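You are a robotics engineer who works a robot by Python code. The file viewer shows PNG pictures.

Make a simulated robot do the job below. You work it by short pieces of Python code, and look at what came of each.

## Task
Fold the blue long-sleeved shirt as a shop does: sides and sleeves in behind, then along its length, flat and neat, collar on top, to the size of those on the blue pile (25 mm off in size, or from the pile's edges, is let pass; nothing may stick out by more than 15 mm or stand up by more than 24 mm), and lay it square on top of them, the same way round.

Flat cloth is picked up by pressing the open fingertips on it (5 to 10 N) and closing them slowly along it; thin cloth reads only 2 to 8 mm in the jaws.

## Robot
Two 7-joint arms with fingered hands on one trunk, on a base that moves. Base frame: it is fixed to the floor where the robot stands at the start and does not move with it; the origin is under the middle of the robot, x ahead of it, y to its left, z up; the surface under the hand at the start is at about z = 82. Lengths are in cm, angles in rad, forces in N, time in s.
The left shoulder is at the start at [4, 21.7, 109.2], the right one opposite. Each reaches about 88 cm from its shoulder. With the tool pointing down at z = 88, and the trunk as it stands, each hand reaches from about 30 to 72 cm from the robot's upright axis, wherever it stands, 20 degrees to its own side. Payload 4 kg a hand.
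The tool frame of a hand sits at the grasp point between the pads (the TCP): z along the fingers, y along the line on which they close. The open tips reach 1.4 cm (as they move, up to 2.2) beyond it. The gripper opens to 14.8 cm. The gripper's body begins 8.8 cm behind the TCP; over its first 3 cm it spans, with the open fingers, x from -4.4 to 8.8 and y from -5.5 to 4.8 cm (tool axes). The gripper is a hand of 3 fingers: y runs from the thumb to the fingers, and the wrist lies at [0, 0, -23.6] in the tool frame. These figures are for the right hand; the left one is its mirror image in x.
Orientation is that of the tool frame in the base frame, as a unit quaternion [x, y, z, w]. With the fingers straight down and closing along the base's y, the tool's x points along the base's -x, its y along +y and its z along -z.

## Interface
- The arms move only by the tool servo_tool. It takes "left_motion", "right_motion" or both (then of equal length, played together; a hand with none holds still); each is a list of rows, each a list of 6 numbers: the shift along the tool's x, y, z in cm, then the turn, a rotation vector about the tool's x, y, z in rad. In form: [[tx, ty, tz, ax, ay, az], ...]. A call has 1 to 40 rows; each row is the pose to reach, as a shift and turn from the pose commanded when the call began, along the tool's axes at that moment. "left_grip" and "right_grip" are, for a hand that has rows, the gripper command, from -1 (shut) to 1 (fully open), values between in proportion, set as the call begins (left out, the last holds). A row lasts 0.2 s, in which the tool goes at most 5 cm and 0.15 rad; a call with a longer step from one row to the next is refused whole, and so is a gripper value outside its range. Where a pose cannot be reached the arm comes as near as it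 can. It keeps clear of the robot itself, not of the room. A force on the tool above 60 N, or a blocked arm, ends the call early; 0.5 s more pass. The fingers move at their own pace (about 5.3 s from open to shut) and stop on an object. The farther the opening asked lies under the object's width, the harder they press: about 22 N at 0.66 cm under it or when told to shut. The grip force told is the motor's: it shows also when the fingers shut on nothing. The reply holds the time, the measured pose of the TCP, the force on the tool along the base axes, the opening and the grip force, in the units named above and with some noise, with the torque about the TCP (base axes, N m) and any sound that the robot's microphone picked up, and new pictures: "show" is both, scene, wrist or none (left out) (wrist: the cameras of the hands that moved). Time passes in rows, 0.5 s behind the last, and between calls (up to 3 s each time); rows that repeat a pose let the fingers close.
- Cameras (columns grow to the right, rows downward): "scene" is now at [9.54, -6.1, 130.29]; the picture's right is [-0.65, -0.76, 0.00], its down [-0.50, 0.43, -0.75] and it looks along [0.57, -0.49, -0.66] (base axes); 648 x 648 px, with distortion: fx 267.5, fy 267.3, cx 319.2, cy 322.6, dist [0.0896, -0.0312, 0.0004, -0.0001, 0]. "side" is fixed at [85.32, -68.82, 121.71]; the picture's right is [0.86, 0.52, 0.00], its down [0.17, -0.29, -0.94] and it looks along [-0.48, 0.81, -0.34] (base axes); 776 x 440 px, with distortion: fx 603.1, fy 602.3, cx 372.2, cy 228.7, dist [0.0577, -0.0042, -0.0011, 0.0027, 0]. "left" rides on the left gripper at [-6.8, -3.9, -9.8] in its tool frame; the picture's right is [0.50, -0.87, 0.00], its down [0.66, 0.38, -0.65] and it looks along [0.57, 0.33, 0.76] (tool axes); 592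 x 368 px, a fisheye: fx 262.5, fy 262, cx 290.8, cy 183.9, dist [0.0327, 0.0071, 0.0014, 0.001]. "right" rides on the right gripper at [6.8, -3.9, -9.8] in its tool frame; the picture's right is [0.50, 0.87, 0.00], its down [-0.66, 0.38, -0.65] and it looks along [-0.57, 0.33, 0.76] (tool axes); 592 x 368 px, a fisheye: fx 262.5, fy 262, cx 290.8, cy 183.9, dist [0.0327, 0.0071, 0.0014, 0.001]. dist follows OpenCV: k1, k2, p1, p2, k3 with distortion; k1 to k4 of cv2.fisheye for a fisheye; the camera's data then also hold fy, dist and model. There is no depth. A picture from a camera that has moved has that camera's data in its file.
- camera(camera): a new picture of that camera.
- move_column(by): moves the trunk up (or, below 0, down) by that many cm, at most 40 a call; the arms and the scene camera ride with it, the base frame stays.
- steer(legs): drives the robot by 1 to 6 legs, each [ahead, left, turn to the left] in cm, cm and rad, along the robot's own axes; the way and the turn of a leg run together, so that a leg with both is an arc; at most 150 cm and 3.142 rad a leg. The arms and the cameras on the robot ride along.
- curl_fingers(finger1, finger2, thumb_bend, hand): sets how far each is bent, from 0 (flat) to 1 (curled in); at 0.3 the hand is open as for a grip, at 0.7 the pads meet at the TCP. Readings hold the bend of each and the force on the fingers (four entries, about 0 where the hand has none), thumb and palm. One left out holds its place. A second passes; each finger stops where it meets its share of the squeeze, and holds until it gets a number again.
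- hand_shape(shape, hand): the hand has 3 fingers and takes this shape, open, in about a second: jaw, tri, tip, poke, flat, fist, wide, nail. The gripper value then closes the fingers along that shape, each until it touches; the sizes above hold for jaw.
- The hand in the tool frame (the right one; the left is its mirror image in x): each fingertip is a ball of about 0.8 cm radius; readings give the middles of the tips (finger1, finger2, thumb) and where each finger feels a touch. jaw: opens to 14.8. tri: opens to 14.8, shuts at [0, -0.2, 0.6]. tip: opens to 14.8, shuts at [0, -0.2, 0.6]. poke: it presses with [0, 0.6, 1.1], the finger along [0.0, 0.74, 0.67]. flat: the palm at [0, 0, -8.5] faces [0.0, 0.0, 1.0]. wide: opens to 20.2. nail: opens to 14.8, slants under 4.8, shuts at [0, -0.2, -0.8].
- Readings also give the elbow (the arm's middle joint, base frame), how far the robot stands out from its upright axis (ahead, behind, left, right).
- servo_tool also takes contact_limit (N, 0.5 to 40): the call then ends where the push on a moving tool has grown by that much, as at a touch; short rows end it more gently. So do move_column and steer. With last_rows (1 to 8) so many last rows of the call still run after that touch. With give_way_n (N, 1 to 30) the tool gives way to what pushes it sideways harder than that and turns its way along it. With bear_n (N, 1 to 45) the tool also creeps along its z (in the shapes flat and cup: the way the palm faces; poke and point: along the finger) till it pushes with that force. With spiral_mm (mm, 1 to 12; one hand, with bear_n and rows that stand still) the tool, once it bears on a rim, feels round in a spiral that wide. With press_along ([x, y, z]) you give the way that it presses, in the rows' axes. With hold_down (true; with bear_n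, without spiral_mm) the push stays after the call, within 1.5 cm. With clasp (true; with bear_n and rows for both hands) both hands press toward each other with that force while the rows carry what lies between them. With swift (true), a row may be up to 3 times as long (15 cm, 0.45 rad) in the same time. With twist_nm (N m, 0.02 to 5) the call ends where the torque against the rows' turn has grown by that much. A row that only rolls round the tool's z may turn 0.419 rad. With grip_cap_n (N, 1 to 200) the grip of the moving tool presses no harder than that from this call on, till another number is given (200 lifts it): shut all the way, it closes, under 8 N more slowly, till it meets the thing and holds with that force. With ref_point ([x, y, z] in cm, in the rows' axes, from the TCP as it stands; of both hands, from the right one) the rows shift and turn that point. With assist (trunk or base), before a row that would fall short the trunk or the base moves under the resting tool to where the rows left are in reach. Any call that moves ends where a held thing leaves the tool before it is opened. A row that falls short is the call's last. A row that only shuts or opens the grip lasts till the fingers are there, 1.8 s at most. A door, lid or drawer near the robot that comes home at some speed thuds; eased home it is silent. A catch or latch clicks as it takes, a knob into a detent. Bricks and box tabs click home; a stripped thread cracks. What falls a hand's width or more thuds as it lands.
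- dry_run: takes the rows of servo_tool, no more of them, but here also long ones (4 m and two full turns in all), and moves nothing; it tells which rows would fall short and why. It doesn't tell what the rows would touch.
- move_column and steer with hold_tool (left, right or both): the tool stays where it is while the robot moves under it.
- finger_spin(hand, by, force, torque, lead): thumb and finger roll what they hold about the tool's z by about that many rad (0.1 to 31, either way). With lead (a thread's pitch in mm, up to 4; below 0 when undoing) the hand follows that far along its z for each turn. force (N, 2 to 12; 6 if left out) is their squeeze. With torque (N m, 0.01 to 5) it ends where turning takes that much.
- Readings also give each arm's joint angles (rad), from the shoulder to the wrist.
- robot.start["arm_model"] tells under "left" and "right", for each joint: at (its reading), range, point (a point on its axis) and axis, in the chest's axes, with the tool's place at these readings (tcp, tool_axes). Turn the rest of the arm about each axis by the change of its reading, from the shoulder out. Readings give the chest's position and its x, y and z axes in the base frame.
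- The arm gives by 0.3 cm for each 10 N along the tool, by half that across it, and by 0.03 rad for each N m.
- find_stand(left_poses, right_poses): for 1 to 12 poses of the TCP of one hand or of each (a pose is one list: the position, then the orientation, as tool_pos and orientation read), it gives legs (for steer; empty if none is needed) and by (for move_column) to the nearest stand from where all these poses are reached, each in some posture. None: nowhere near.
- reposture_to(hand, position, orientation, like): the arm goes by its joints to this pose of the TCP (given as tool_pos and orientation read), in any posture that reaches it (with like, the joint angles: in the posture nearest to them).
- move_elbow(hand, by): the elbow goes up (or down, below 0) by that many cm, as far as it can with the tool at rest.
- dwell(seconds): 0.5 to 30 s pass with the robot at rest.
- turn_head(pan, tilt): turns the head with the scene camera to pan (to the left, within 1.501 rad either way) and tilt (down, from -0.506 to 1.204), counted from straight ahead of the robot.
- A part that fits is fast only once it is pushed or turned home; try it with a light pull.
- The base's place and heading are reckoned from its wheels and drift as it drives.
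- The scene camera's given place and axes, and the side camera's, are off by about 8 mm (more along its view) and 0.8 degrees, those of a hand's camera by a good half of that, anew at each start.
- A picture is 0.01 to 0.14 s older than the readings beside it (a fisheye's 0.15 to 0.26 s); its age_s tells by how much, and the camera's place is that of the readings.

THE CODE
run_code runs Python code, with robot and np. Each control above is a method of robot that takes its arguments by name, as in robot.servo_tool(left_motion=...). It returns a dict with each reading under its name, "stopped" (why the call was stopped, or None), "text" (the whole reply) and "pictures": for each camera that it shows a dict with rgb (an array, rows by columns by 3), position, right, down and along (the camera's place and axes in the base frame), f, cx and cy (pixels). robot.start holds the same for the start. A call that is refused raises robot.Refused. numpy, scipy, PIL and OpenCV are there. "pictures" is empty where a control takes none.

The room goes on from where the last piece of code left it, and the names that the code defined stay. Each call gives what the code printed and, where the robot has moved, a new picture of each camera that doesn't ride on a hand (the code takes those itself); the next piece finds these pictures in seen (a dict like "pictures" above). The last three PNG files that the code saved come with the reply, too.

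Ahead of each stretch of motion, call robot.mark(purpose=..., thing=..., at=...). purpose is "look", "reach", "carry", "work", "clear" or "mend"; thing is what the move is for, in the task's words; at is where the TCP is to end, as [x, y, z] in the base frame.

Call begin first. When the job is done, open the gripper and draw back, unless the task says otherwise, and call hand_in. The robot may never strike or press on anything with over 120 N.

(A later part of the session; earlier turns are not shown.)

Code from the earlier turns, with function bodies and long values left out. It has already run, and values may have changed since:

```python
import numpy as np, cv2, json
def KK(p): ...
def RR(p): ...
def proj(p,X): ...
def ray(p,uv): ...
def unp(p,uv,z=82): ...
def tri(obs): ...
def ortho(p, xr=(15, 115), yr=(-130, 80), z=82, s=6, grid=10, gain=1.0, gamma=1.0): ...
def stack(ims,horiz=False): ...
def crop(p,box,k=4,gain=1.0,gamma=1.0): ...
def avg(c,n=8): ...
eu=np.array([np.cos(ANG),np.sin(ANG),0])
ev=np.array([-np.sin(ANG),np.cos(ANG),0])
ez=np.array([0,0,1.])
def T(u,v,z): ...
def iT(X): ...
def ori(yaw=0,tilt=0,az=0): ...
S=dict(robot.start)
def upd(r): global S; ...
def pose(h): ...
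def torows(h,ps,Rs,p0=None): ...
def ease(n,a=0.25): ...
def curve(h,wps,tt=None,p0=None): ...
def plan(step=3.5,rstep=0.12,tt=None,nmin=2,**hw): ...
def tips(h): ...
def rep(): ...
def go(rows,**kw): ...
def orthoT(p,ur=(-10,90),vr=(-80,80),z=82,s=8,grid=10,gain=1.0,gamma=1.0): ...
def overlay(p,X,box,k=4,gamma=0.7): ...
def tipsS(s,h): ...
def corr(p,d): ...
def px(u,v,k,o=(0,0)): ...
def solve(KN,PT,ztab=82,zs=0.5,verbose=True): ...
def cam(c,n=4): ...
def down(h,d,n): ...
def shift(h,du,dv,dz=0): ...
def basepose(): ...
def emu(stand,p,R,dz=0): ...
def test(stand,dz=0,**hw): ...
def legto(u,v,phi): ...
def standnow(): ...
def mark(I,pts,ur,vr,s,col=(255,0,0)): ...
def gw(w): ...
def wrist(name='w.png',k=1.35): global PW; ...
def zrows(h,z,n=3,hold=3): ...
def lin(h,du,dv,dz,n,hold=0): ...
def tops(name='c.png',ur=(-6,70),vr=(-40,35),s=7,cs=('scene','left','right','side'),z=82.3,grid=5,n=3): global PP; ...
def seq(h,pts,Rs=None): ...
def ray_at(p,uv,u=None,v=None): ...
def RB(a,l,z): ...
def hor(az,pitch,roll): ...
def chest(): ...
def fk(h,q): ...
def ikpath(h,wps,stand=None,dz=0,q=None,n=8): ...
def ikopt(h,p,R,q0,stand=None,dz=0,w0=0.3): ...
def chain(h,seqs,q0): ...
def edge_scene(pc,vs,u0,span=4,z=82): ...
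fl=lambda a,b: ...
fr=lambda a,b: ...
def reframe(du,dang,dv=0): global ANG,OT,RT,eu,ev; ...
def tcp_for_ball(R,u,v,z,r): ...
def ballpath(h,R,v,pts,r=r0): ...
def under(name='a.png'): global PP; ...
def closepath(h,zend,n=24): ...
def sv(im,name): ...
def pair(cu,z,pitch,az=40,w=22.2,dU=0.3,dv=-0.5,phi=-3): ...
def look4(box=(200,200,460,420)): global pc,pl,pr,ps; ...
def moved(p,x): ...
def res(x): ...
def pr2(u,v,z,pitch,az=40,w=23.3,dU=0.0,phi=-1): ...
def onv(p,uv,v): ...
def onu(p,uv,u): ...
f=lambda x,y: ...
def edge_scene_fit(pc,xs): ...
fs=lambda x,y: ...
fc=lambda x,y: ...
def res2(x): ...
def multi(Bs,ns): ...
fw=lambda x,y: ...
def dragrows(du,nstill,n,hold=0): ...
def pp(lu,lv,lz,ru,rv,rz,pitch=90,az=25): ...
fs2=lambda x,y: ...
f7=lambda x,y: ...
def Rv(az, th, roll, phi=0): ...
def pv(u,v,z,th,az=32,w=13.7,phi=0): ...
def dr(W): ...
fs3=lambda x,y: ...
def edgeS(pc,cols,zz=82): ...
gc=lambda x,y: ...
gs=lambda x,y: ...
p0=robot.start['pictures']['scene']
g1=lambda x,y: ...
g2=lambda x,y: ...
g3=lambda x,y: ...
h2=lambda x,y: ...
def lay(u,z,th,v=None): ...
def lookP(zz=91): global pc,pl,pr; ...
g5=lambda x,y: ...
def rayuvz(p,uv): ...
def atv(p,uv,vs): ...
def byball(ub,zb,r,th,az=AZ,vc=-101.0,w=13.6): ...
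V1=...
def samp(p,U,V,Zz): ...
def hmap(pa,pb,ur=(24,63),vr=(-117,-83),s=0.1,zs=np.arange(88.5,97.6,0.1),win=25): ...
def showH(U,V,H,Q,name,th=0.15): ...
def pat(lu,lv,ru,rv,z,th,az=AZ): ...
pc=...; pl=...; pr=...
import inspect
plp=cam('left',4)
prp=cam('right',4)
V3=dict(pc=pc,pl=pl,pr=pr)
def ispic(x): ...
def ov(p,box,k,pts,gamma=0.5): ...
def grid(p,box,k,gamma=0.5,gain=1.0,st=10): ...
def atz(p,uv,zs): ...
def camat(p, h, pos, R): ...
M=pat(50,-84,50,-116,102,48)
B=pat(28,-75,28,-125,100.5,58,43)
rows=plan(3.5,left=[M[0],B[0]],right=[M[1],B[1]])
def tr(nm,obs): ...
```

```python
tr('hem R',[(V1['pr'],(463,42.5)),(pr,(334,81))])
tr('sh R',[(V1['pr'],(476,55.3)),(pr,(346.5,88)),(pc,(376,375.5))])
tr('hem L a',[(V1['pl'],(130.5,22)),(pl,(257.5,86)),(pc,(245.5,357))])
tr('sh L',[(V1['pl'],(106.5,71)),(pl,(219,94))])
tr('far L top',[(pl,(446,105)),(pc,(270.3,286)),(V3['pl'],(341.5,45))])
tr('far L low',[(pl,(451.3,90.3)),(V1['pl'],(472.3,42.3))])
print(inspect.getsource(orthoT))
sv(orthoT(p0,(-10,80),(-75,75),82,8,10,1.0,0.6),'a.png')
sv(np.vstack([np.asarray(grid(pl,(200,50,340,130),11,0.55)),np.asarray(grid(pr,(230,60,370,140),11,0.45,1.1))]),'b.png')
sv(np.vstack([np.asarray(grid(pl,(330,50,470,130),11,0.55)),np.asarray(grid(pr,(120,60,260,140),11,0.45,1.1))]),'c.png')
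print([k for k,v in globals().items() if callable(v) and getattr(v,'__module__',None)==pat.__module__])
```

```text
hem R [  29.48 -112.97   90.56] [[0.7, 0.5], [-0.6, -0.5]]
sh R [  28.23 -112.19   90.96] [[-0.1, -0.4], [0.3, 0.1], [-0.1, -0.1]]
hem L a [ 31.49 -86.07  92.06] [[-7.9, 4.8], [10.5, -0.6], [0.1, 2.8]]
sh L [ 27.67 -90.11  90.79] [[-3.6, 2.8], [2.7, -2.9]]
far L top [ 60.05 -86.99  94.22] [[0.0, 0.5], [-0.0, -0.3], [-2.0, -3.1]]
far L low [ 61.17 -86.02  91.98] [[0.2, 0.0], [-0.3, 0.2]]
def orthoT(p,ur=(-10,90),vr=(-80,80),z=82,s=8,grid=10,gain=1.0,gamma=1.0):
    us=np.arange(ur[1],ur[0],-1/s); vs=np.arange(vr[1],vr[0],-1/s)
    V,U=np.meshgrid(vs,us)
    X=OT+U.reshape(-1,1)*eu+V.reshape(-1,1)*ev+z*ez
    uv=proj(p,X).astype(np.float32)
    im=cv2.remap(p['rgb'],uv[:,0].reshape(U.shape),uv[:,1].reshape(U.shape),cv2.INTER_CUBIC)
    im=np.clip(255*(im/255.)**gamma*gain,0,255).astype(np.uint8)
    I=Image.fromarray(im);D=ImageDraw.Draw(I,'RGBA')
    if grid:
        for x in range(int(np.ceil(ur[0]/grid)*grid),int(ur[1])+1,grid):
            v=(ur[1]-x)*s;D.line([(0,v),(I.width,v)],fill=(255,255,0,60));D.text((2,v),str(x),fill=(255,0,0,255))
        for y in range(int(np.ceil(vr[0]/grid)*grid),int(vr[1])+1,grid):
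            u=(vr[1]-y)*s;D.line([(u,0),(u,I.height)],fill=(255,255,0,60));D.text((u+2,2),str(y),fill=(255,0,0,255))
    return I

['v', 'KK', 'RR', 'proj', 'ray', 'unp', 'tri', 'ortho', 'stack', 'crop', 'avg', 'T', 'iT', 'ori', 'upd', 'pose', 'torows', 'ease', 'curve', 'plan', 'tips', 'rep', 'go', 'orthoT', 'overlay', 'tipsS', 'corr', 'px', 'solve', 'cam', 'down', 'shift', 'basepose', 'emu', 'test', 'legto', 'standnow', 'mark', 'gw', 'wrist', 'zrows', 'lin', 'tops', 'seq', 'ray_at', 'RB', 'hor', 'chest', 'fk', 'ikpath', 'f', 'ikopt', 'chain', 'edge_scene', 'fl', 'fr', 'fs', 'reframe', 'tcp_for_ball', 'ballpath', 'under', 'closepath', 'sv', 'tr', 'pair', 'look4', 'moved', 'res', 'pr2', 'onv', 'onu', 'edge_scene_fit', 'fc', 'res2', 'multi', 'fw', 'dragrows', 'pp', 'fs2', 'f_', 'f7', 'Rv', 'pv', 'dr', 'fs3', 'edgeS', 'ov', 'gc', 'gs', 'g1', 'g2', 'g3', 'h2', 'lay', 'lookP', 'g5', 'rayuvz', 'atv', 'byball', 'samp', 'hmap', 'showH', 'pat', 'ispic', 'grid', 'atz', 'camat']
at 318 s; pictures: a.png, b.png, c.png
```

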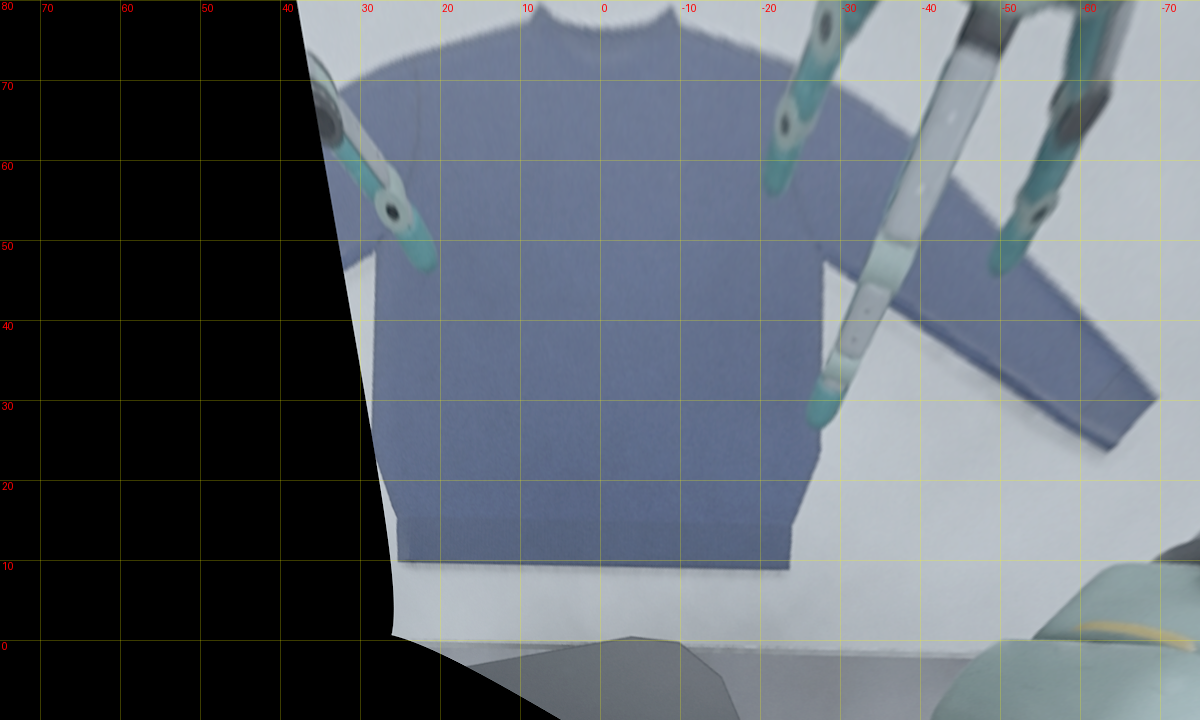

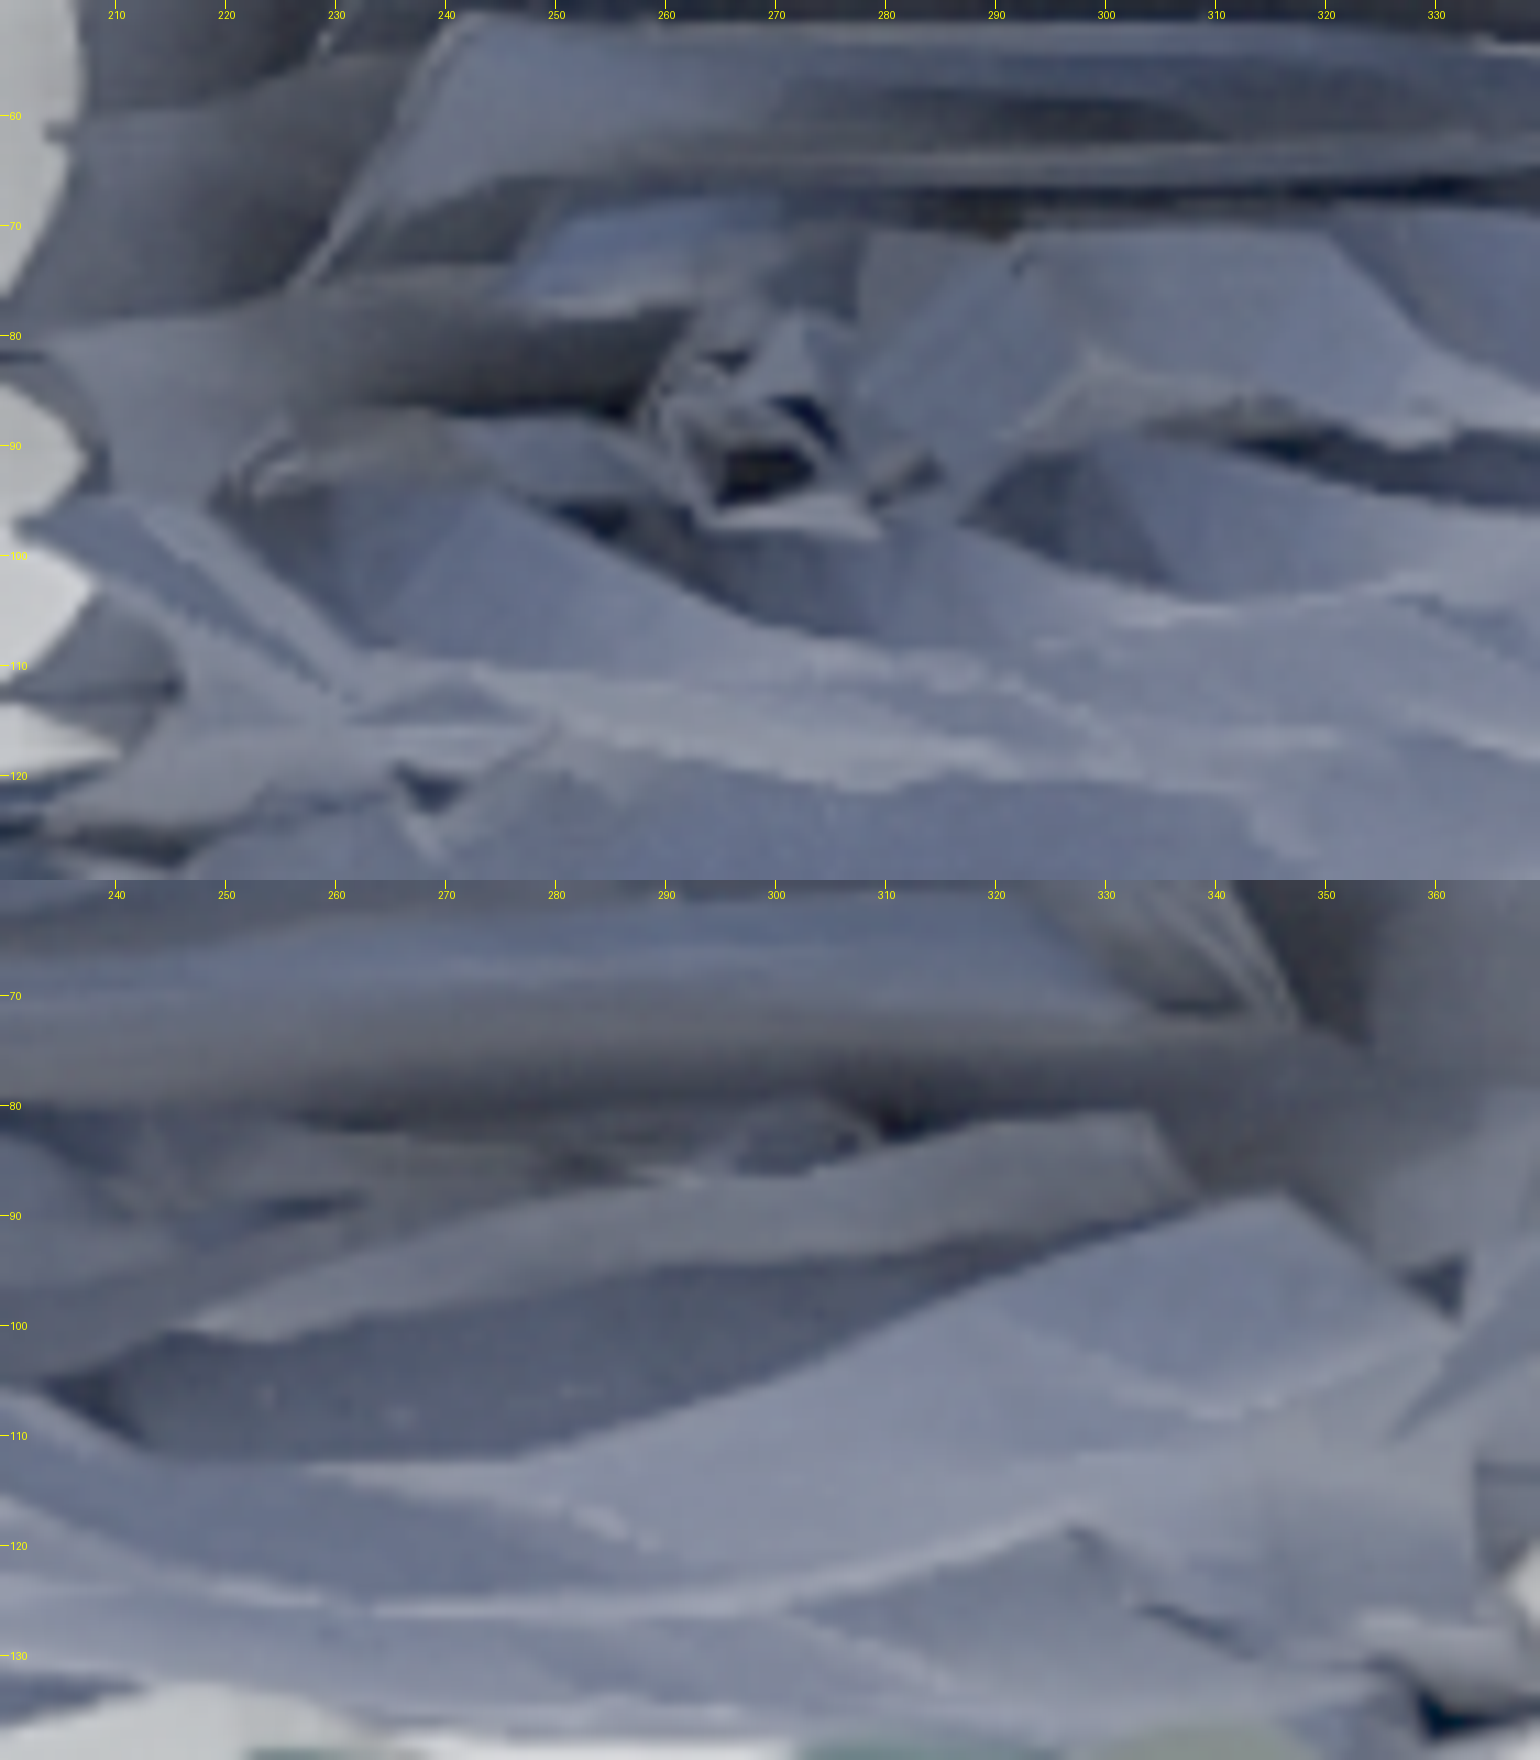

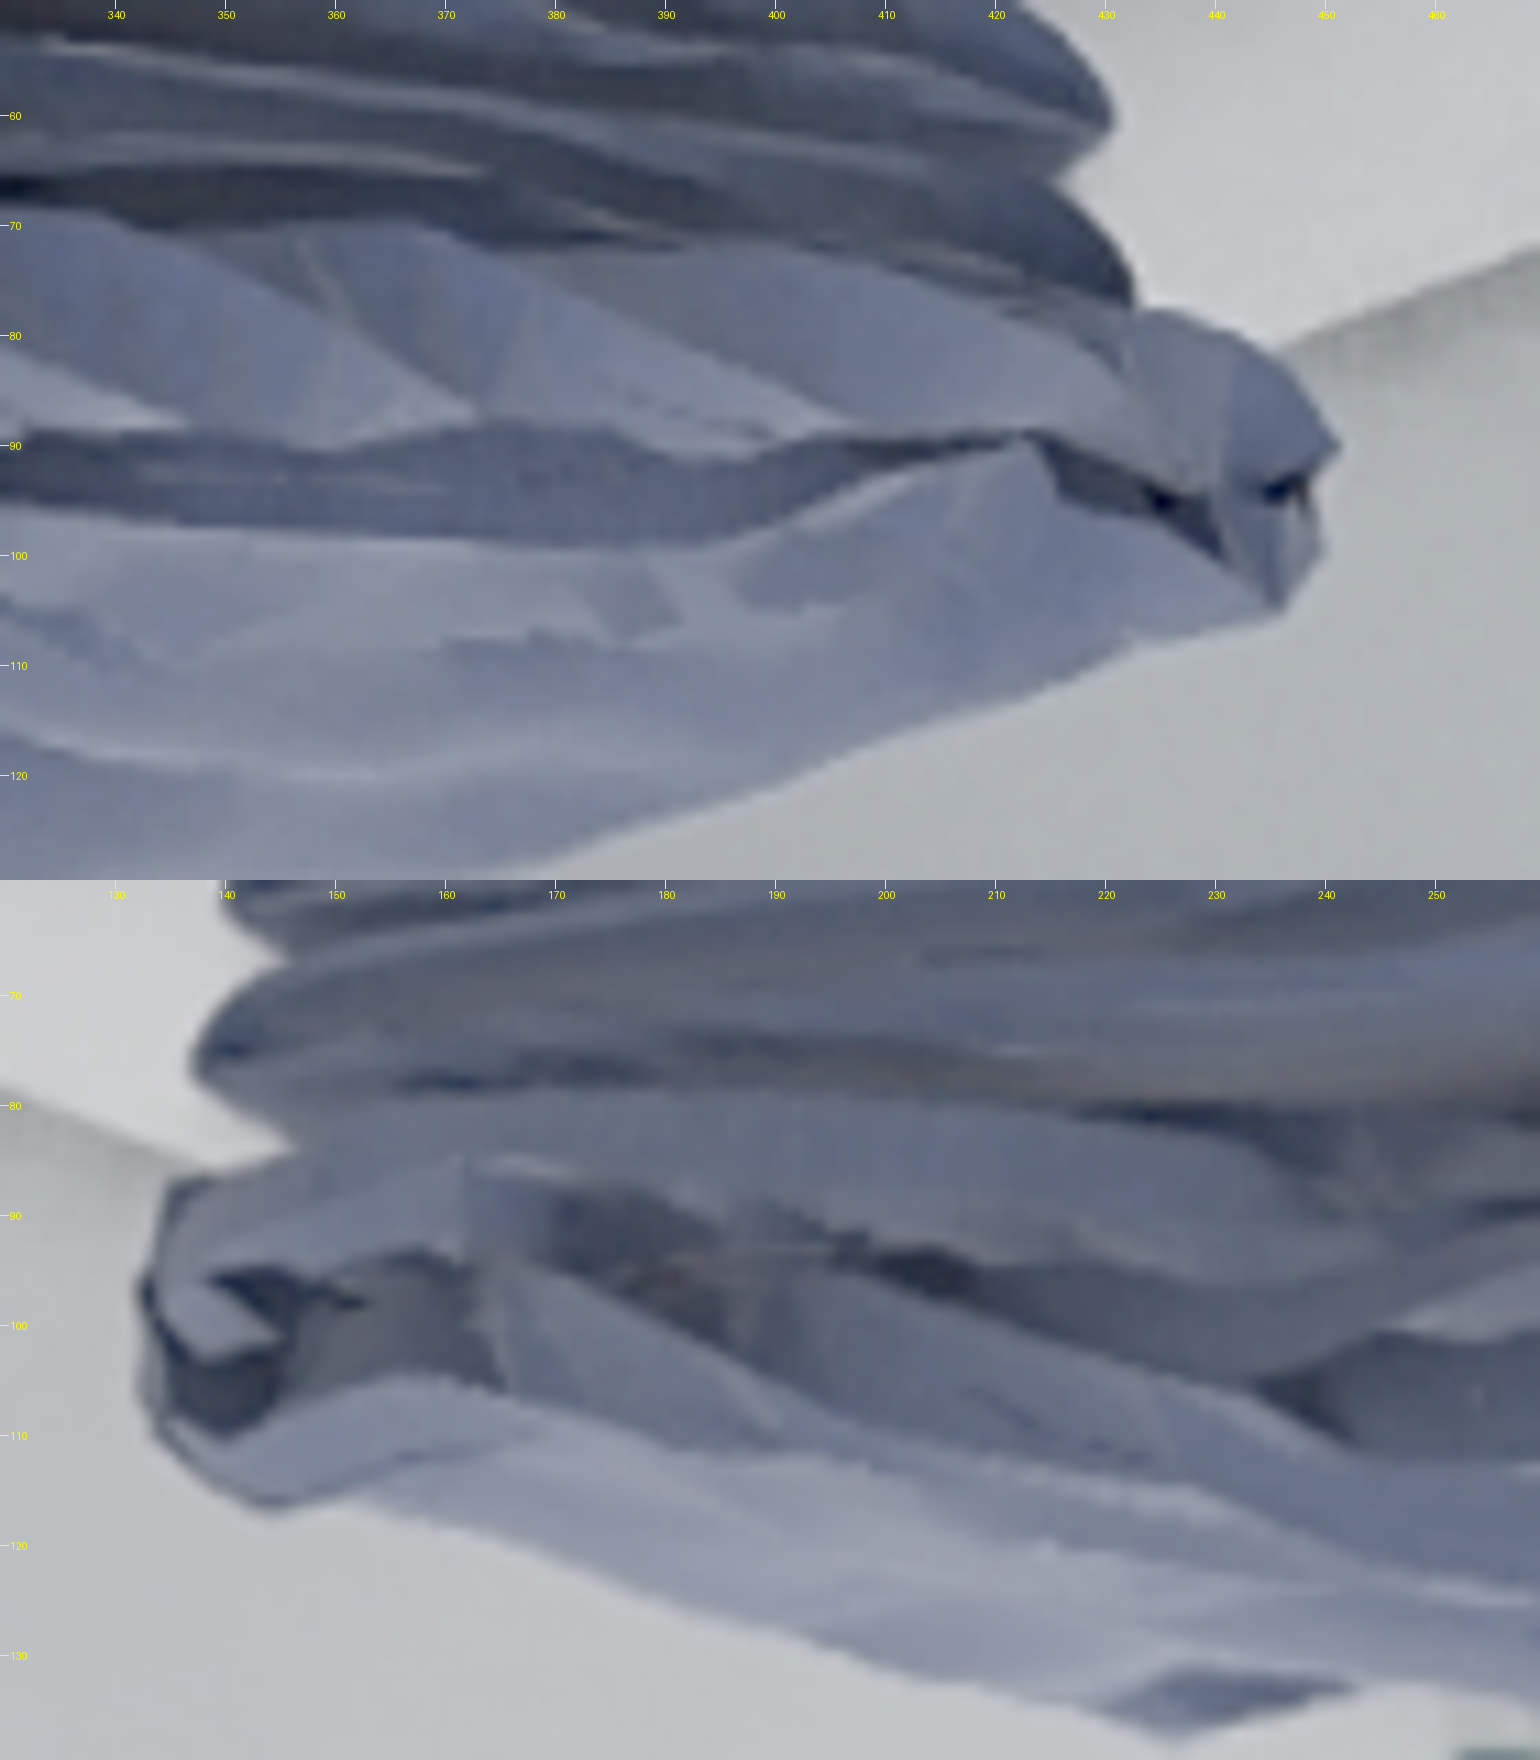

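```python
loc={h:(np.array(tips(h))-pose(h)[0])@pose(h)[1].as_matrix() for h in ('left','right')}
print(loc)
def tipsat(h,pR): return iT(pR[0]+pR[1].apply(loc[h])).round(2)
for th in (58,65,72,80):
    B=pat(35,-87.5,34,-110.5,93,th,43)
    print(th,tipsat('left',B[0]).tolist(),'z axis',(iT(B[0][0]+B[0][1].apply([0,0,1]))-iT(B[0][0])).round(2),'cam',iT(camat(pl,'left',*B[0])['position']).round(1),dr([B,pat(32,-88,31.5,-110.5,92.3,th,43)]))
```

```text
{'left': array([[-1.05,  0.68,  0.56],
       [ 1.09,  0.62,  0.65],
       [ 0.01, -1.27,  0.62]]), 'right': array([[ 1.08,  0.66,  0.61],
       [-1.  ,  0.56,  0.59],
       [-0.04, -1.2 ,  0.61]])}
58 [[34.13, -87.93, 92.03], [35.4, -88.73, 93.56], [36.18, -87.12, 92.32]] z axis [ 0.39 -0.68 -0.62] cam [ 30.2 -75.8  93.2] every row is in reach
65 [[34.02, -87.93, 92.14], [35.46, -88.73, 93.51], [36.09, -87.12, 92.18]] z axis [ 0.31 -0.68 -0.66] cam [ 30.2 -75.8  93.8] every row is in reach
72 [[33.92, -87.93, 92.27], [35.52, -88.73, 93.45], [35.98, -87.12, 92.06]] z axis [ 0.23 -0.68 -0.7 ] cam [ 30.4 -75.8  94.4] every row is in reach
80 [[33.83, -87.93, 92.42], [35.58, -88.73, 93.37], [35.84, -87.12, 91.93]] z axis [ 0.13 -0.68 -0.72] cam [ 30.6 -75.8  95. ] every row is in reach
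at 318 s; pictures: scene, side
```

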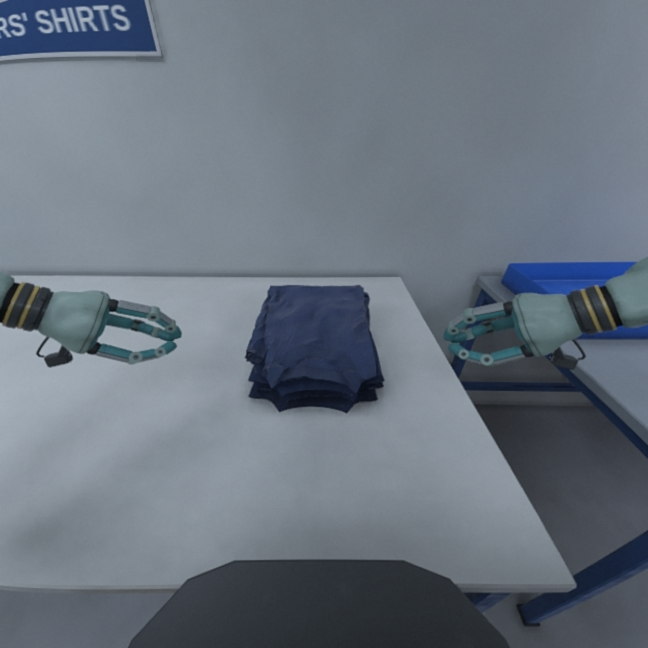

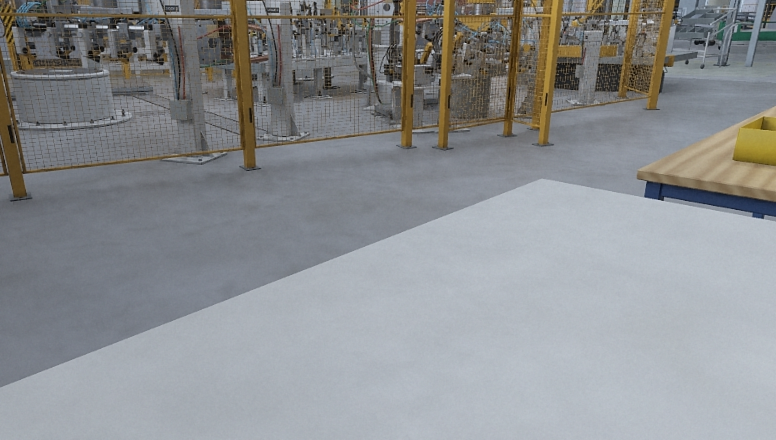

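```python
import linecache
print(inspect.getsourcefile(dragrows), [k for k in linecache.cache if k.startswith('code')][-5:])
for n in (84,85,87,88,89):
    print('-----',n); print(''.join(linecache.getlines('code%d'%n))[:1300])
```

```text
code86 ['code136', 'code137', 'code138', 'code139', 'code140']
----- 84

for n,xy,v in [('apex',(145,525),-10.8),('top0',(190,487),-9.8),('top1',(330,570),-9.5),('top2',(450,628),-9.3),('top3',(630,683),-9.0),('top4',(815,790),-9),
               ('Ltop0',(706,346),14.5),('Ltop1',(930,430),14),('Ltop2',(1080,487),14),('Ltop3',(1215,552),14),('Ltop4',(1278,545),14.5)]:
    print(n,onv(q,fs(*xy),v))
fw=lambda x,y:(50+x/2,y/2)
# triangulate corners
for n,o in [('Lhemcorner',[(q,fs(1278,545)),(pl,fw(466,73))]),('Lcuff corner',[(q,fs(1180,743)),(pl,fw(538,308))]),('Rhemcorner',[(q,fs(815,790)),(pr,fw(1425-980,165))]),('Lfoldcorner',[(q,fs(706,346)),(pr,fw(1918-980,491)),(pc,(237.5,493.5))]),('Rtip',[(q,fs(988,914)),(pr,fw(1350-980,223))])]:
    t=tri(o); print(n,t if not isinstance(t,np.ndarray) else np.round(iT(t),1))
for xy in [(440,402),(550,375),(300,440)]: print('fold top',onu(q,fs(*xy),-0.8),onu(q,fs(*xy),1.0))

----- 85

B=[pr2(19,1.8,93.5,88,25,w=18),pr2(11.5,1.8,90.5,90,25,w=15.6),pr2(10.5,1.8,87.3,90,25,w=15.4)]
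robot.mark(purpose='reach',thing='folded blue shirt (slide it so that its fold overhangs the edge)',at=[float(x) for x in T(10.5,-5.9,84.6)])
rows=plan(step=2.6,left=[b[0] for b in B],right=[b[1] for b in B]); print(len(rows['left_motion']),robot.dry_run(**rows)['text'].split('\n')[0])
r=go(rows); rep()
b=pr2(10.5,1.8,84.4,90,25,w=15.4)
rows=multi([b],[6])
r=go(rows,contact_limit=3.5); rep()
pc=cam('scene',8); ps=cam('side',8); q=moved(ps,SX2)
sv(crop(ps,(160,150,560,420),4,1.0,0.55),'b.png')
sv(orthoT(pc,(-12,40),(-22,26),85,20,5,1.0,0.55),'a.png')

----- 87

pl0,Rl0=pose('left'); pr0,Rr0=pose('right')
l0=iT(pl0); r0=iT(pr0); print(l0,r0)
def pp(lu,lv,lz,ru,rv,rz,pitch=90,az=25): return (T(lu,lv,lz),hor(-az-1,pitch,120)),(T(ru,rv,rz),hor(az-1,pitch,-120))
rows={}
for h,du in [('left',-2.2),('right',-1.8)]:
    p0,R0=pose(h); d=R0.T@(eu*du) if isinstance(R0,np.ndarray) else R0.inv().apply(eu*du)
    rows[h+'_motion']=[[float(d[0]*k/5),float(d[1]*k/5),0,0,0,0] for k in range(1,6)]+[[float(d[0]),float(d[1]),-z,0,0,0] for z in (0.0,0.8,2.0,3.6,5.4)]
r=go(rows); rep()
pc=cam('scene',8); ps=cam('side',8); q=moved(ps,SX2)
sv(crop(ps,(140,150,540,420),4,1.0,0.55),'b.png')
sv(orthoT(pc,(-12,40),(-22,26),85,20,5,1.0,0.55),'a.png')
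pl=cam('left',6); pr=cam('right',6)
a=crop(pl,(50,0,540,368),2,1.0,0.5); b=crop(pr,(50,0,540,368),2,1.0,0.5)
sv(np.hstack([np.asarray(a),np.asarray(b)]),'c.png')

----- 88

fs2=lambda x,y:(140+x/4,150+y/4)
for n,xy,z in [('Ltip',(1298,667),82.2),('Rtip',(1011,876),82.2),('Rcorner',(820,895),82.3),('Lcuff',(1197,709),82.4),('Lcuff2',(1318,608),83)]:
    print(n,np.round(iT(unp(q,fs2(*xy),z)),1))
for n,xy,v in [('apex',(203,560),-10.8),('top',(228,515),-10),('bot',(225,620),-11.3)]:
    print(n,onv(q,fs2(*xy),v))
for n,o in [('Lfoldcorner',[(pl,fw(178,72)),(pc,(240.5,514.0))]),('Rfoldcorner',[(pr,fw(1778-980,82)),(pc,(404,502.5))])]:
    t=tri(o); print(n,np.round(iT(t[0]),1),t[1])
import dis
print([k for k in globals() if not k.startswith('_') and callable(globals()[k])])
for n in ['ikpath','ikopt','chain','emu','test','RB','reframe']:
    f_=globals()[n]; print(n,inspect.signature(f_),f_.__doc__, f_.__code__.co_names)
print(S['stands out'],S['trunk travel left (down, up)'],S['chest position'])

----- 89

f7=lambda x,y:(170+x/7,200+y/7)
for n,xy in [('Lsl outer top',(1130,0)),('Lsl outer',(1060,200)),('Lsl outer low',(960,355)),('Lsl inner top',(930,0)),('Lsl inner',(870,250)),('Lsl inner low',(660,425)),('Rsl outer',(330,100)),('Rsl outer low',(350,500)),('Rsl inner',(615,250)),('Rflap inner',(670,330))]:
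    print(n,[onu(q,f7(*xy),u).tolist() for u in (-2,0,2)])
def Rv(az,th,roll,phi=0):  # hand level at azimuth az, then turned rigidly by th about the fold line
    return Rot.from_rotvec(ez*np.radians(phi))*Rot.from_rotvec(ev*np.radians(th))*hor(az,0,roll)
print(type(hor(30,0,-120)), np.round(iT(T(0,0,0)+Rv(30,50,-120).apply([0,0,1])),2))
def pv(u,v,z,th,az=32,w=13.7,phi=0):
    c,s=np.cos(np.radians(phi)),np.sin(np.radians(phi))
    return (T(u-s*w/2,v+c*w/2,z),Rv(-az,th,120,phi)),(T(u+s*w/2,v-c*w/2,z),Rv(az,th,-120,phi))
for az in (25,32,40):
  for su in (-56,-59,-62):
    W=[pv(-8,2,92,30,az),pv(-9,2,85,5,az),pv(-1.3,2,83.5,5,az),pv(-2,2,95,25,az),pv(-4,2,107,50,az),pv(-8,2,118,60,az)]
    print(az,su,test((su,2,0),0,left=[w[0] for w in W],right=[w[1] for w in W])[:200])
at 318 s; pictures: none, as the robot has not moved
```

```python
TH,A_=65,40
def two(l,r_,th=TH,az=A_): return (T(*l),Rv(-az,th,120)),(T(*r_),Rv(az,th,-120))
W1=two((34.5,-84.5,98.5),(33.8,-112.5,99.2)); W2=two((35.5,-86.9,95.8),(34.5,-110.2,96.8)); W3=two((35.5,-86.9,94.2),(34.5,-110.2,95.0)); W4=two((35.5,-86.9,92.2),(34.5,-110.2,92.9))
print(dr([W1,W2,W3,W4]))
robot.mark(purpose="mend",thing="blue long-sleeved shirt (too long: draw its lower half toward the collar end)",at=[float(x) for x in W4[0][0]])
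r=go(plan(2.6,left=[W1[0],W2[0],W3[0]],right=[W1[1],W2[1],W3[1]])); rep()
F0={h:np.array(S[h+'_ft_force']) for h in ('left','right')}
r=go(multi([W4],[7]),contact_limit=3.5); rep()
print({h:(np.array(S[h+'_ft_force'])-F0[h]).round(1) for h in F0})
lookP(92); V5=dict(pc=pc,pl=pl,pr=pr)
```

```text
every row is in reach
t 320.9 stopped None base [-14.18, -98.46, -0.181] chest z 108.87
left uvz [ 35.57 -86.86  94.24] F [0.4, -2.4, -0.7] w 0.7 gf 0.0 ff [0.0, 0.0, 0.0, 0.0, 0.0, 0.0] q [ 1.05  0.67 -0.64  1.7  -2.2   1.68  1.16] elb [  8. -58.  96.]
   tips [[34.6, -87.27, 93.36], [36.06, -88.1, 94.69], [36.65, -86.41, 93.44]]
right uvz [  34.56 -110.24   94.98] F [0.6, 0.0, 1.4] w 0.82 gf 0.0 ff [0.1, 0.0, 0.0, 0.0, 0.0, 0.0] q [ 1.07  0.59 -0.67  1.78 -2.29  1.7   1.3 ] elb [  10. -141.   96.]
   tips [[33.61, -109.82, 94.04], [35.02, -109.11, 95.39], [35.61, -110.64, 94.23]]
t 323.2 stopped stopped in row 7 (right hand): the force on the tool changed by as much as was asked; the commanded pose now lies on the row's line, as far along as the tool got base [-14.18, -98.46, -0.181] chest z 108.87
left uvz [ 35.43 -86.91  92.34] F [1.6, -2.5, -0.2] w 0.84 gf 0.1 ff [0.1, 0.1, 0.0, 0.0, 0.0, 0.0] q [ 1.01  0.67 -0.64  1.71 -2.2   1.65  1.16] elb [  7. -58.  95.]
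   tips [[34.52, -87.23, 91.5], [35.93, -88.15, 92.79], [36.51, -86.47, 91.54]]
right uvz [  34.47 -110.23   93.26] F [0.1, -0.5, 4.4] w 0.76 gf 0.0 ff [0.0, 0.1, 0.1, 0.1, 0.1, 0.0] q [ 1.03  0.59 -0.67  1.79 -2.3   1.67  1.3 ] elb [   9. -141.   95.]
   tips [[33.68, -109.69, 92.42], [34.93, -109.1, 93.67], [35.52, -110.62, 92.51]]
{'left': array([ 1.2, -0.1,  0.5]), 'right': array([-0.5, -0.5,  3. ])}
at 323 s; pictures: scene, side, c.png, a.png, b.png
```

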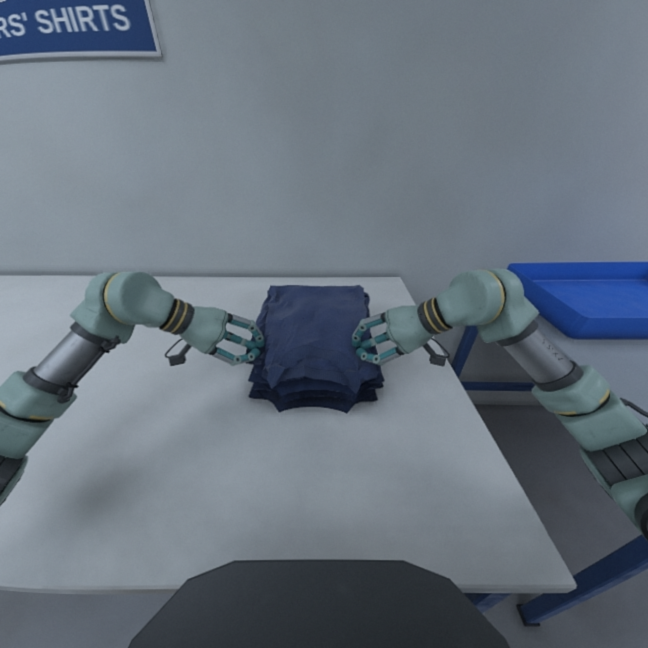

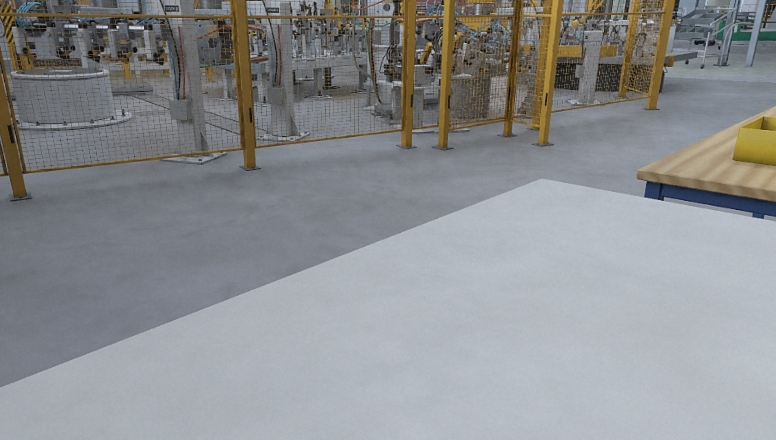

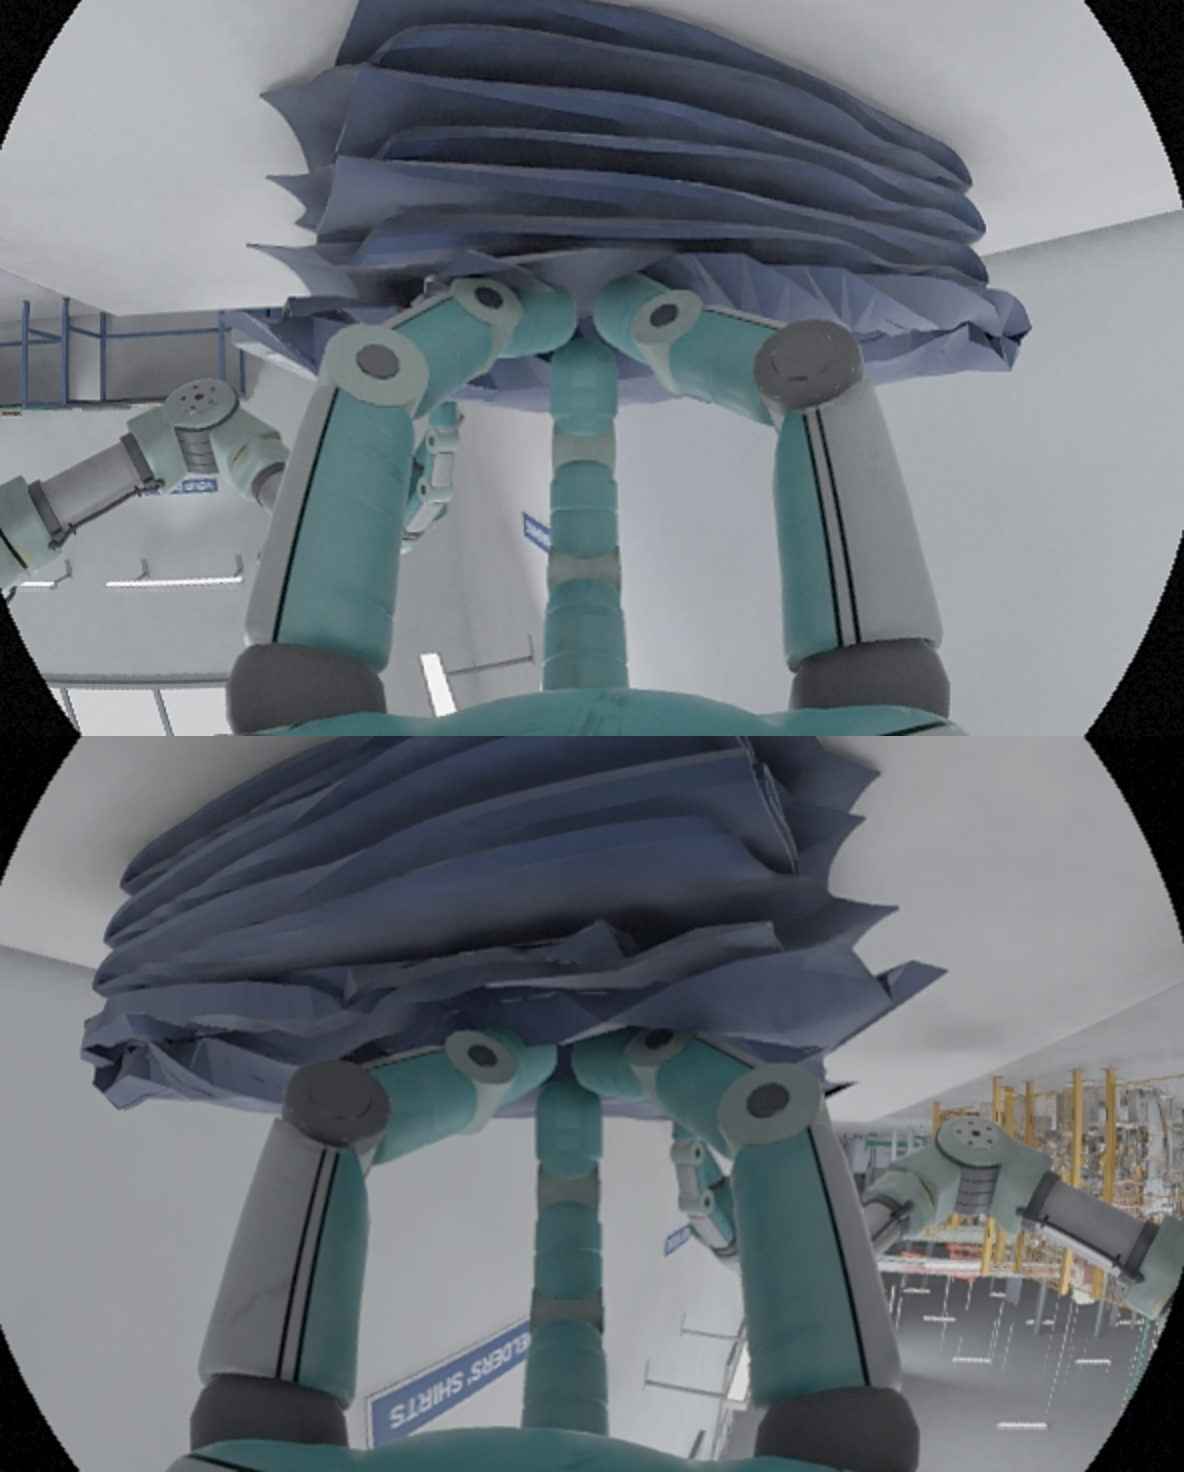

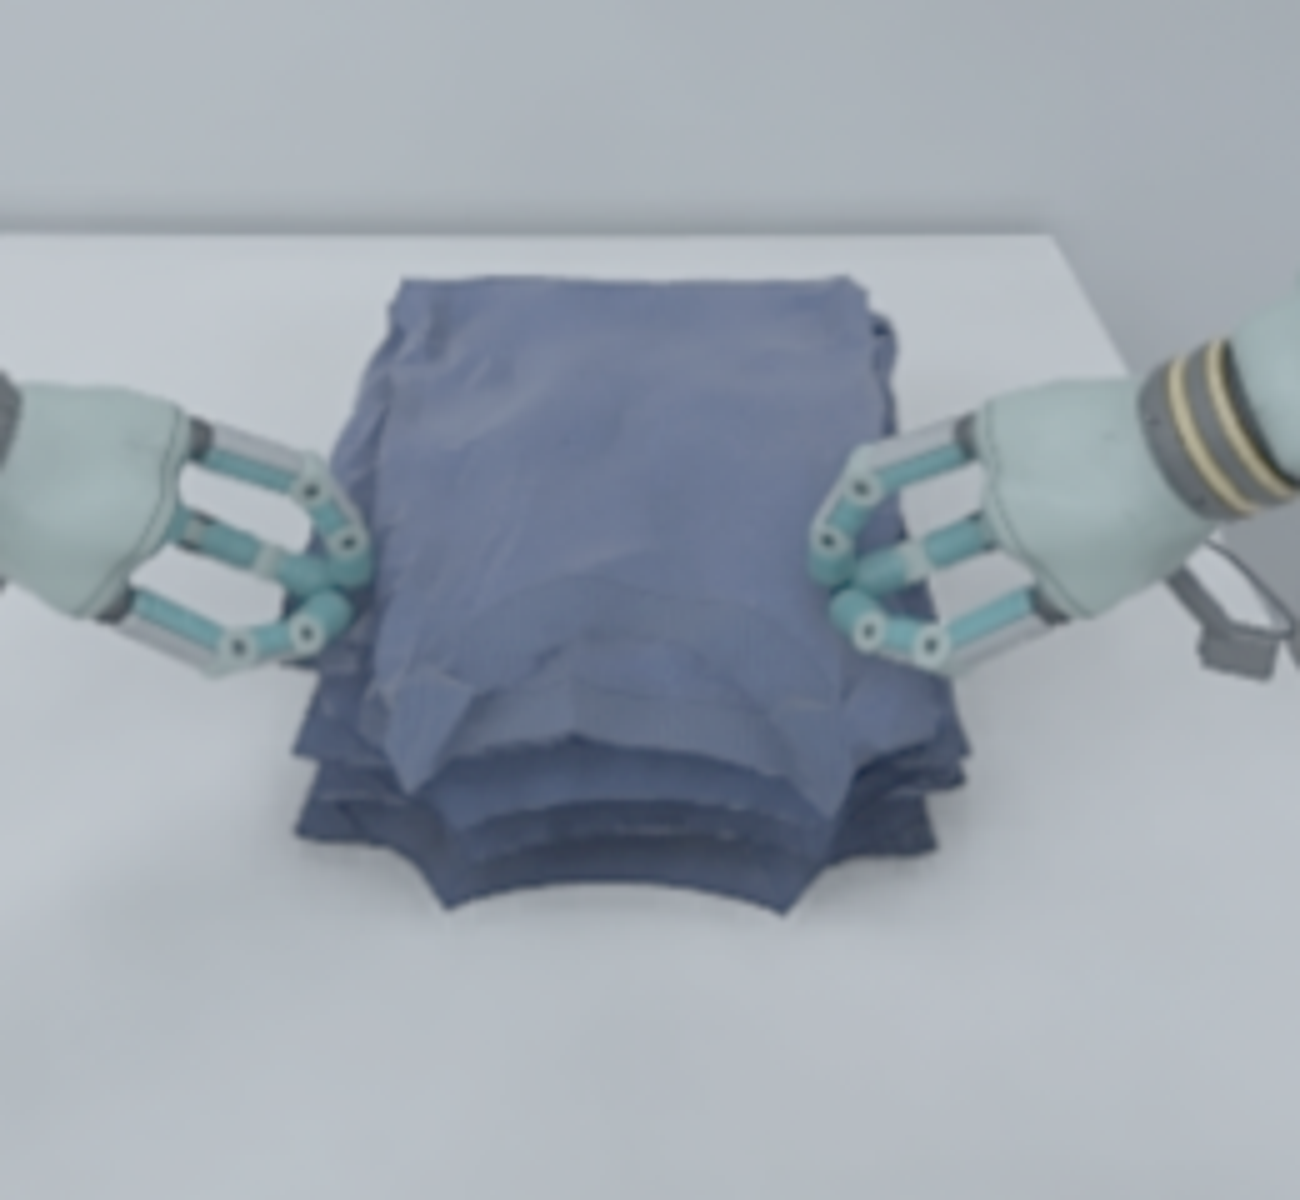

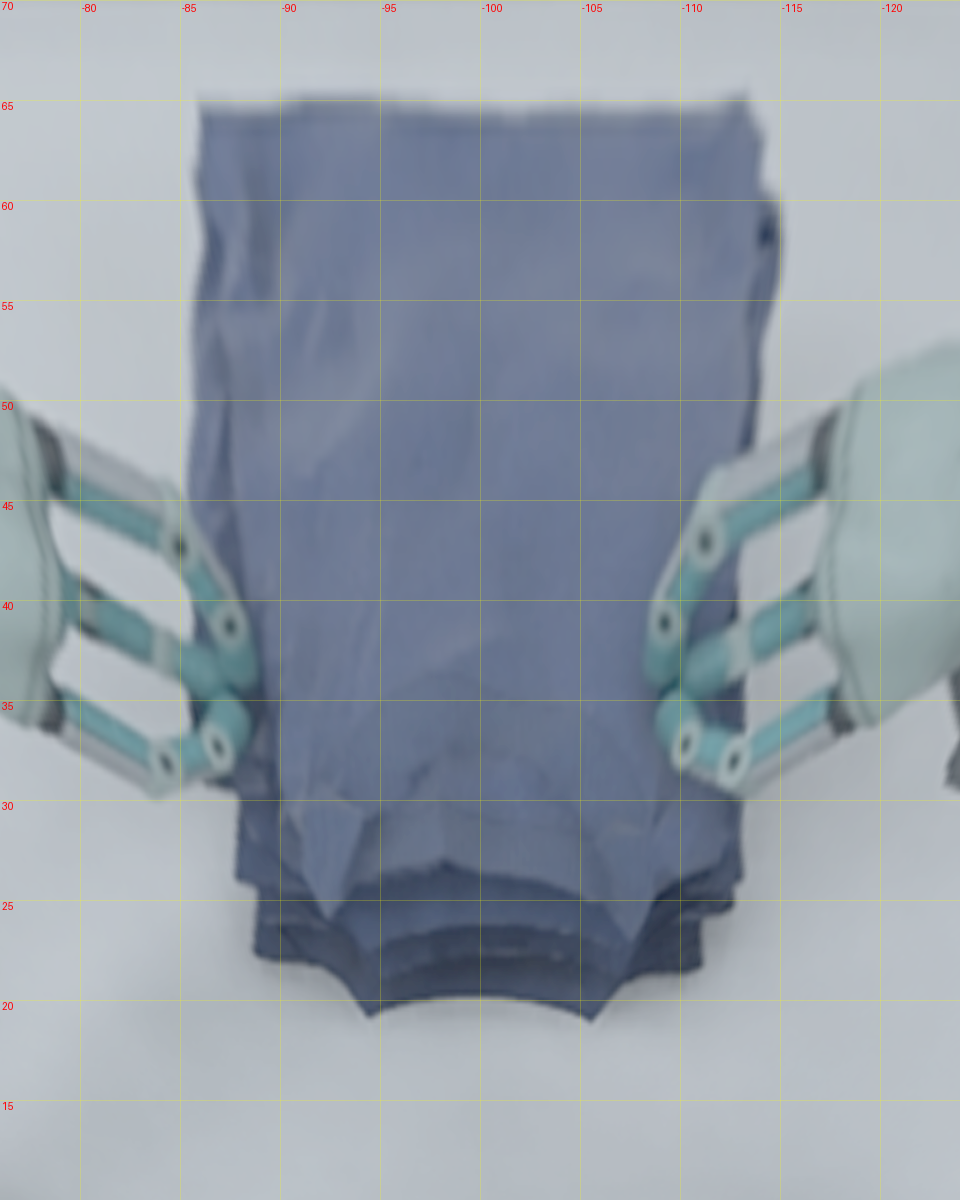

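```python
def one(h,uvz,n):
    p0,R0=pose(h); p1=T(*uvz)
    return {h+'_motion':torows(h,[p0+(p1-p0)*k/n for k in range(1,n+1)],[R0]*n)}
r=go(one('left',(35.45,-87.4,91.3),6),contact_limit=3.0); rep()
print({h:(np.array(S[h+'_ft_force'])-F0[h]).round(1) for h in F0})
def rel(dl,dr_,n,hold=0):
    out={}
    for h,d in (('left',dl),('right',dr_)):
        R0=pose(h)[1]; w=R0.inv().apply(eu*d[0]+ev*d[1]+ez*d[2])
        out[h+'_motion']=[[float(x) for x in w*k/n]+[0,0,0] for k in list(range(1,n+1))+[n]*hold]
    return out
V6=dict(pc=cam('scene',8),pl=cam('left',4),pr=cam('right',4))
if S['left_ft_force'][2]-F0['left'][2]>1.8:
    r=go(rel((-1.5,-0.2,0),(-1.2,0,0),5,2)); rep()
    print({h:(np.array(S[h+'_ft_force'])-F0[h]).round(1) for h in F0})
lookP(92); V7=dict(pc=pc,pl=pl,pr=pr)
```

```text
t 324.4 stopped stopped in row 4 (left hand): the force on the tool changed by as much as was asked; the commanded pose now lies on the row's line, as far along as the tool got base [-14.18, -98.46, -0.181] chest z 108.87
left uvz [ 35.42 -86.95  92.25] F [0.6, -1.7, 1.5] w 0.73 gf 0.0 ff [0.0, 0.0, 0.0, 0.0, 0.1, 0.0] q [ 1.01  0.67 -0.64  1.71 -2.2   1.65  1.16] elb [  7. -58.  95.]
   tips [[34.55, -87.31, 91.4], [35.92, -88.2, 92.7], [36.5, -86.51, 91.45]]
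right uvz [  34.46 -110.23   93.34] F [0.5, -0.5, 4.4] w 0.71 gf 0.0 ff [0.1, 0.1, 0.0, 0.0, 0.1, 0.1] q [ 1.03  0.59 -0.67  1.79 -2.3   1.67  1.3 ] elb [   9. -141.   95.]
   tips [[33.65, -109.85, 92.46], [34.92, -109.1, 93.75], [35.51, -110.62, 92.59]]
{'left': array([0.2, 0.7, 2.2]), 'right': array([-0.1, -0.5,  3. ])}
t 326.7 stopped None base [-14.18, -98.46, -0.181] chest z 108.87
left uvz [ 34.04 -87.24  92.28] F [2.4, -1.5, 1.3] w 0.84 gf 0.0 ff [0.0, 0.0, 0.0, 0.0, 0.0, 0.1] q [ 0.98  0.68 -0.63  1.78 -2.21  1.65  1.2 ] elb [  7. -58.  95.]
   tips [[33.18, -87.6, 91.42], [34.54, -88.49, 92.73], [35.12, -86.8, 91.48]]
right uvz [  33.32 -110.3    93.31] F [2.0, -1.2, 3.2] w 0.8 gf 0.1 ff [0.0, 0.0, 0.0, 0.0, 0.1, 0.0] q [ 1.02  0.61 -0.66  1.84 -2.3   1.68  1.32] elb [   9. -142.   95.]
   tips [[32.4, -110.01, 92.29], [33.78, -109.17, 93.72], [34.37, -110.7, 92.56]]
{'left': array([2. , 0.9, 2. ]), 'right': array([ 1.4, -1.2,  1.8])}
at 327 s; pictures: scene, side, c.png, a.png, b.png
```

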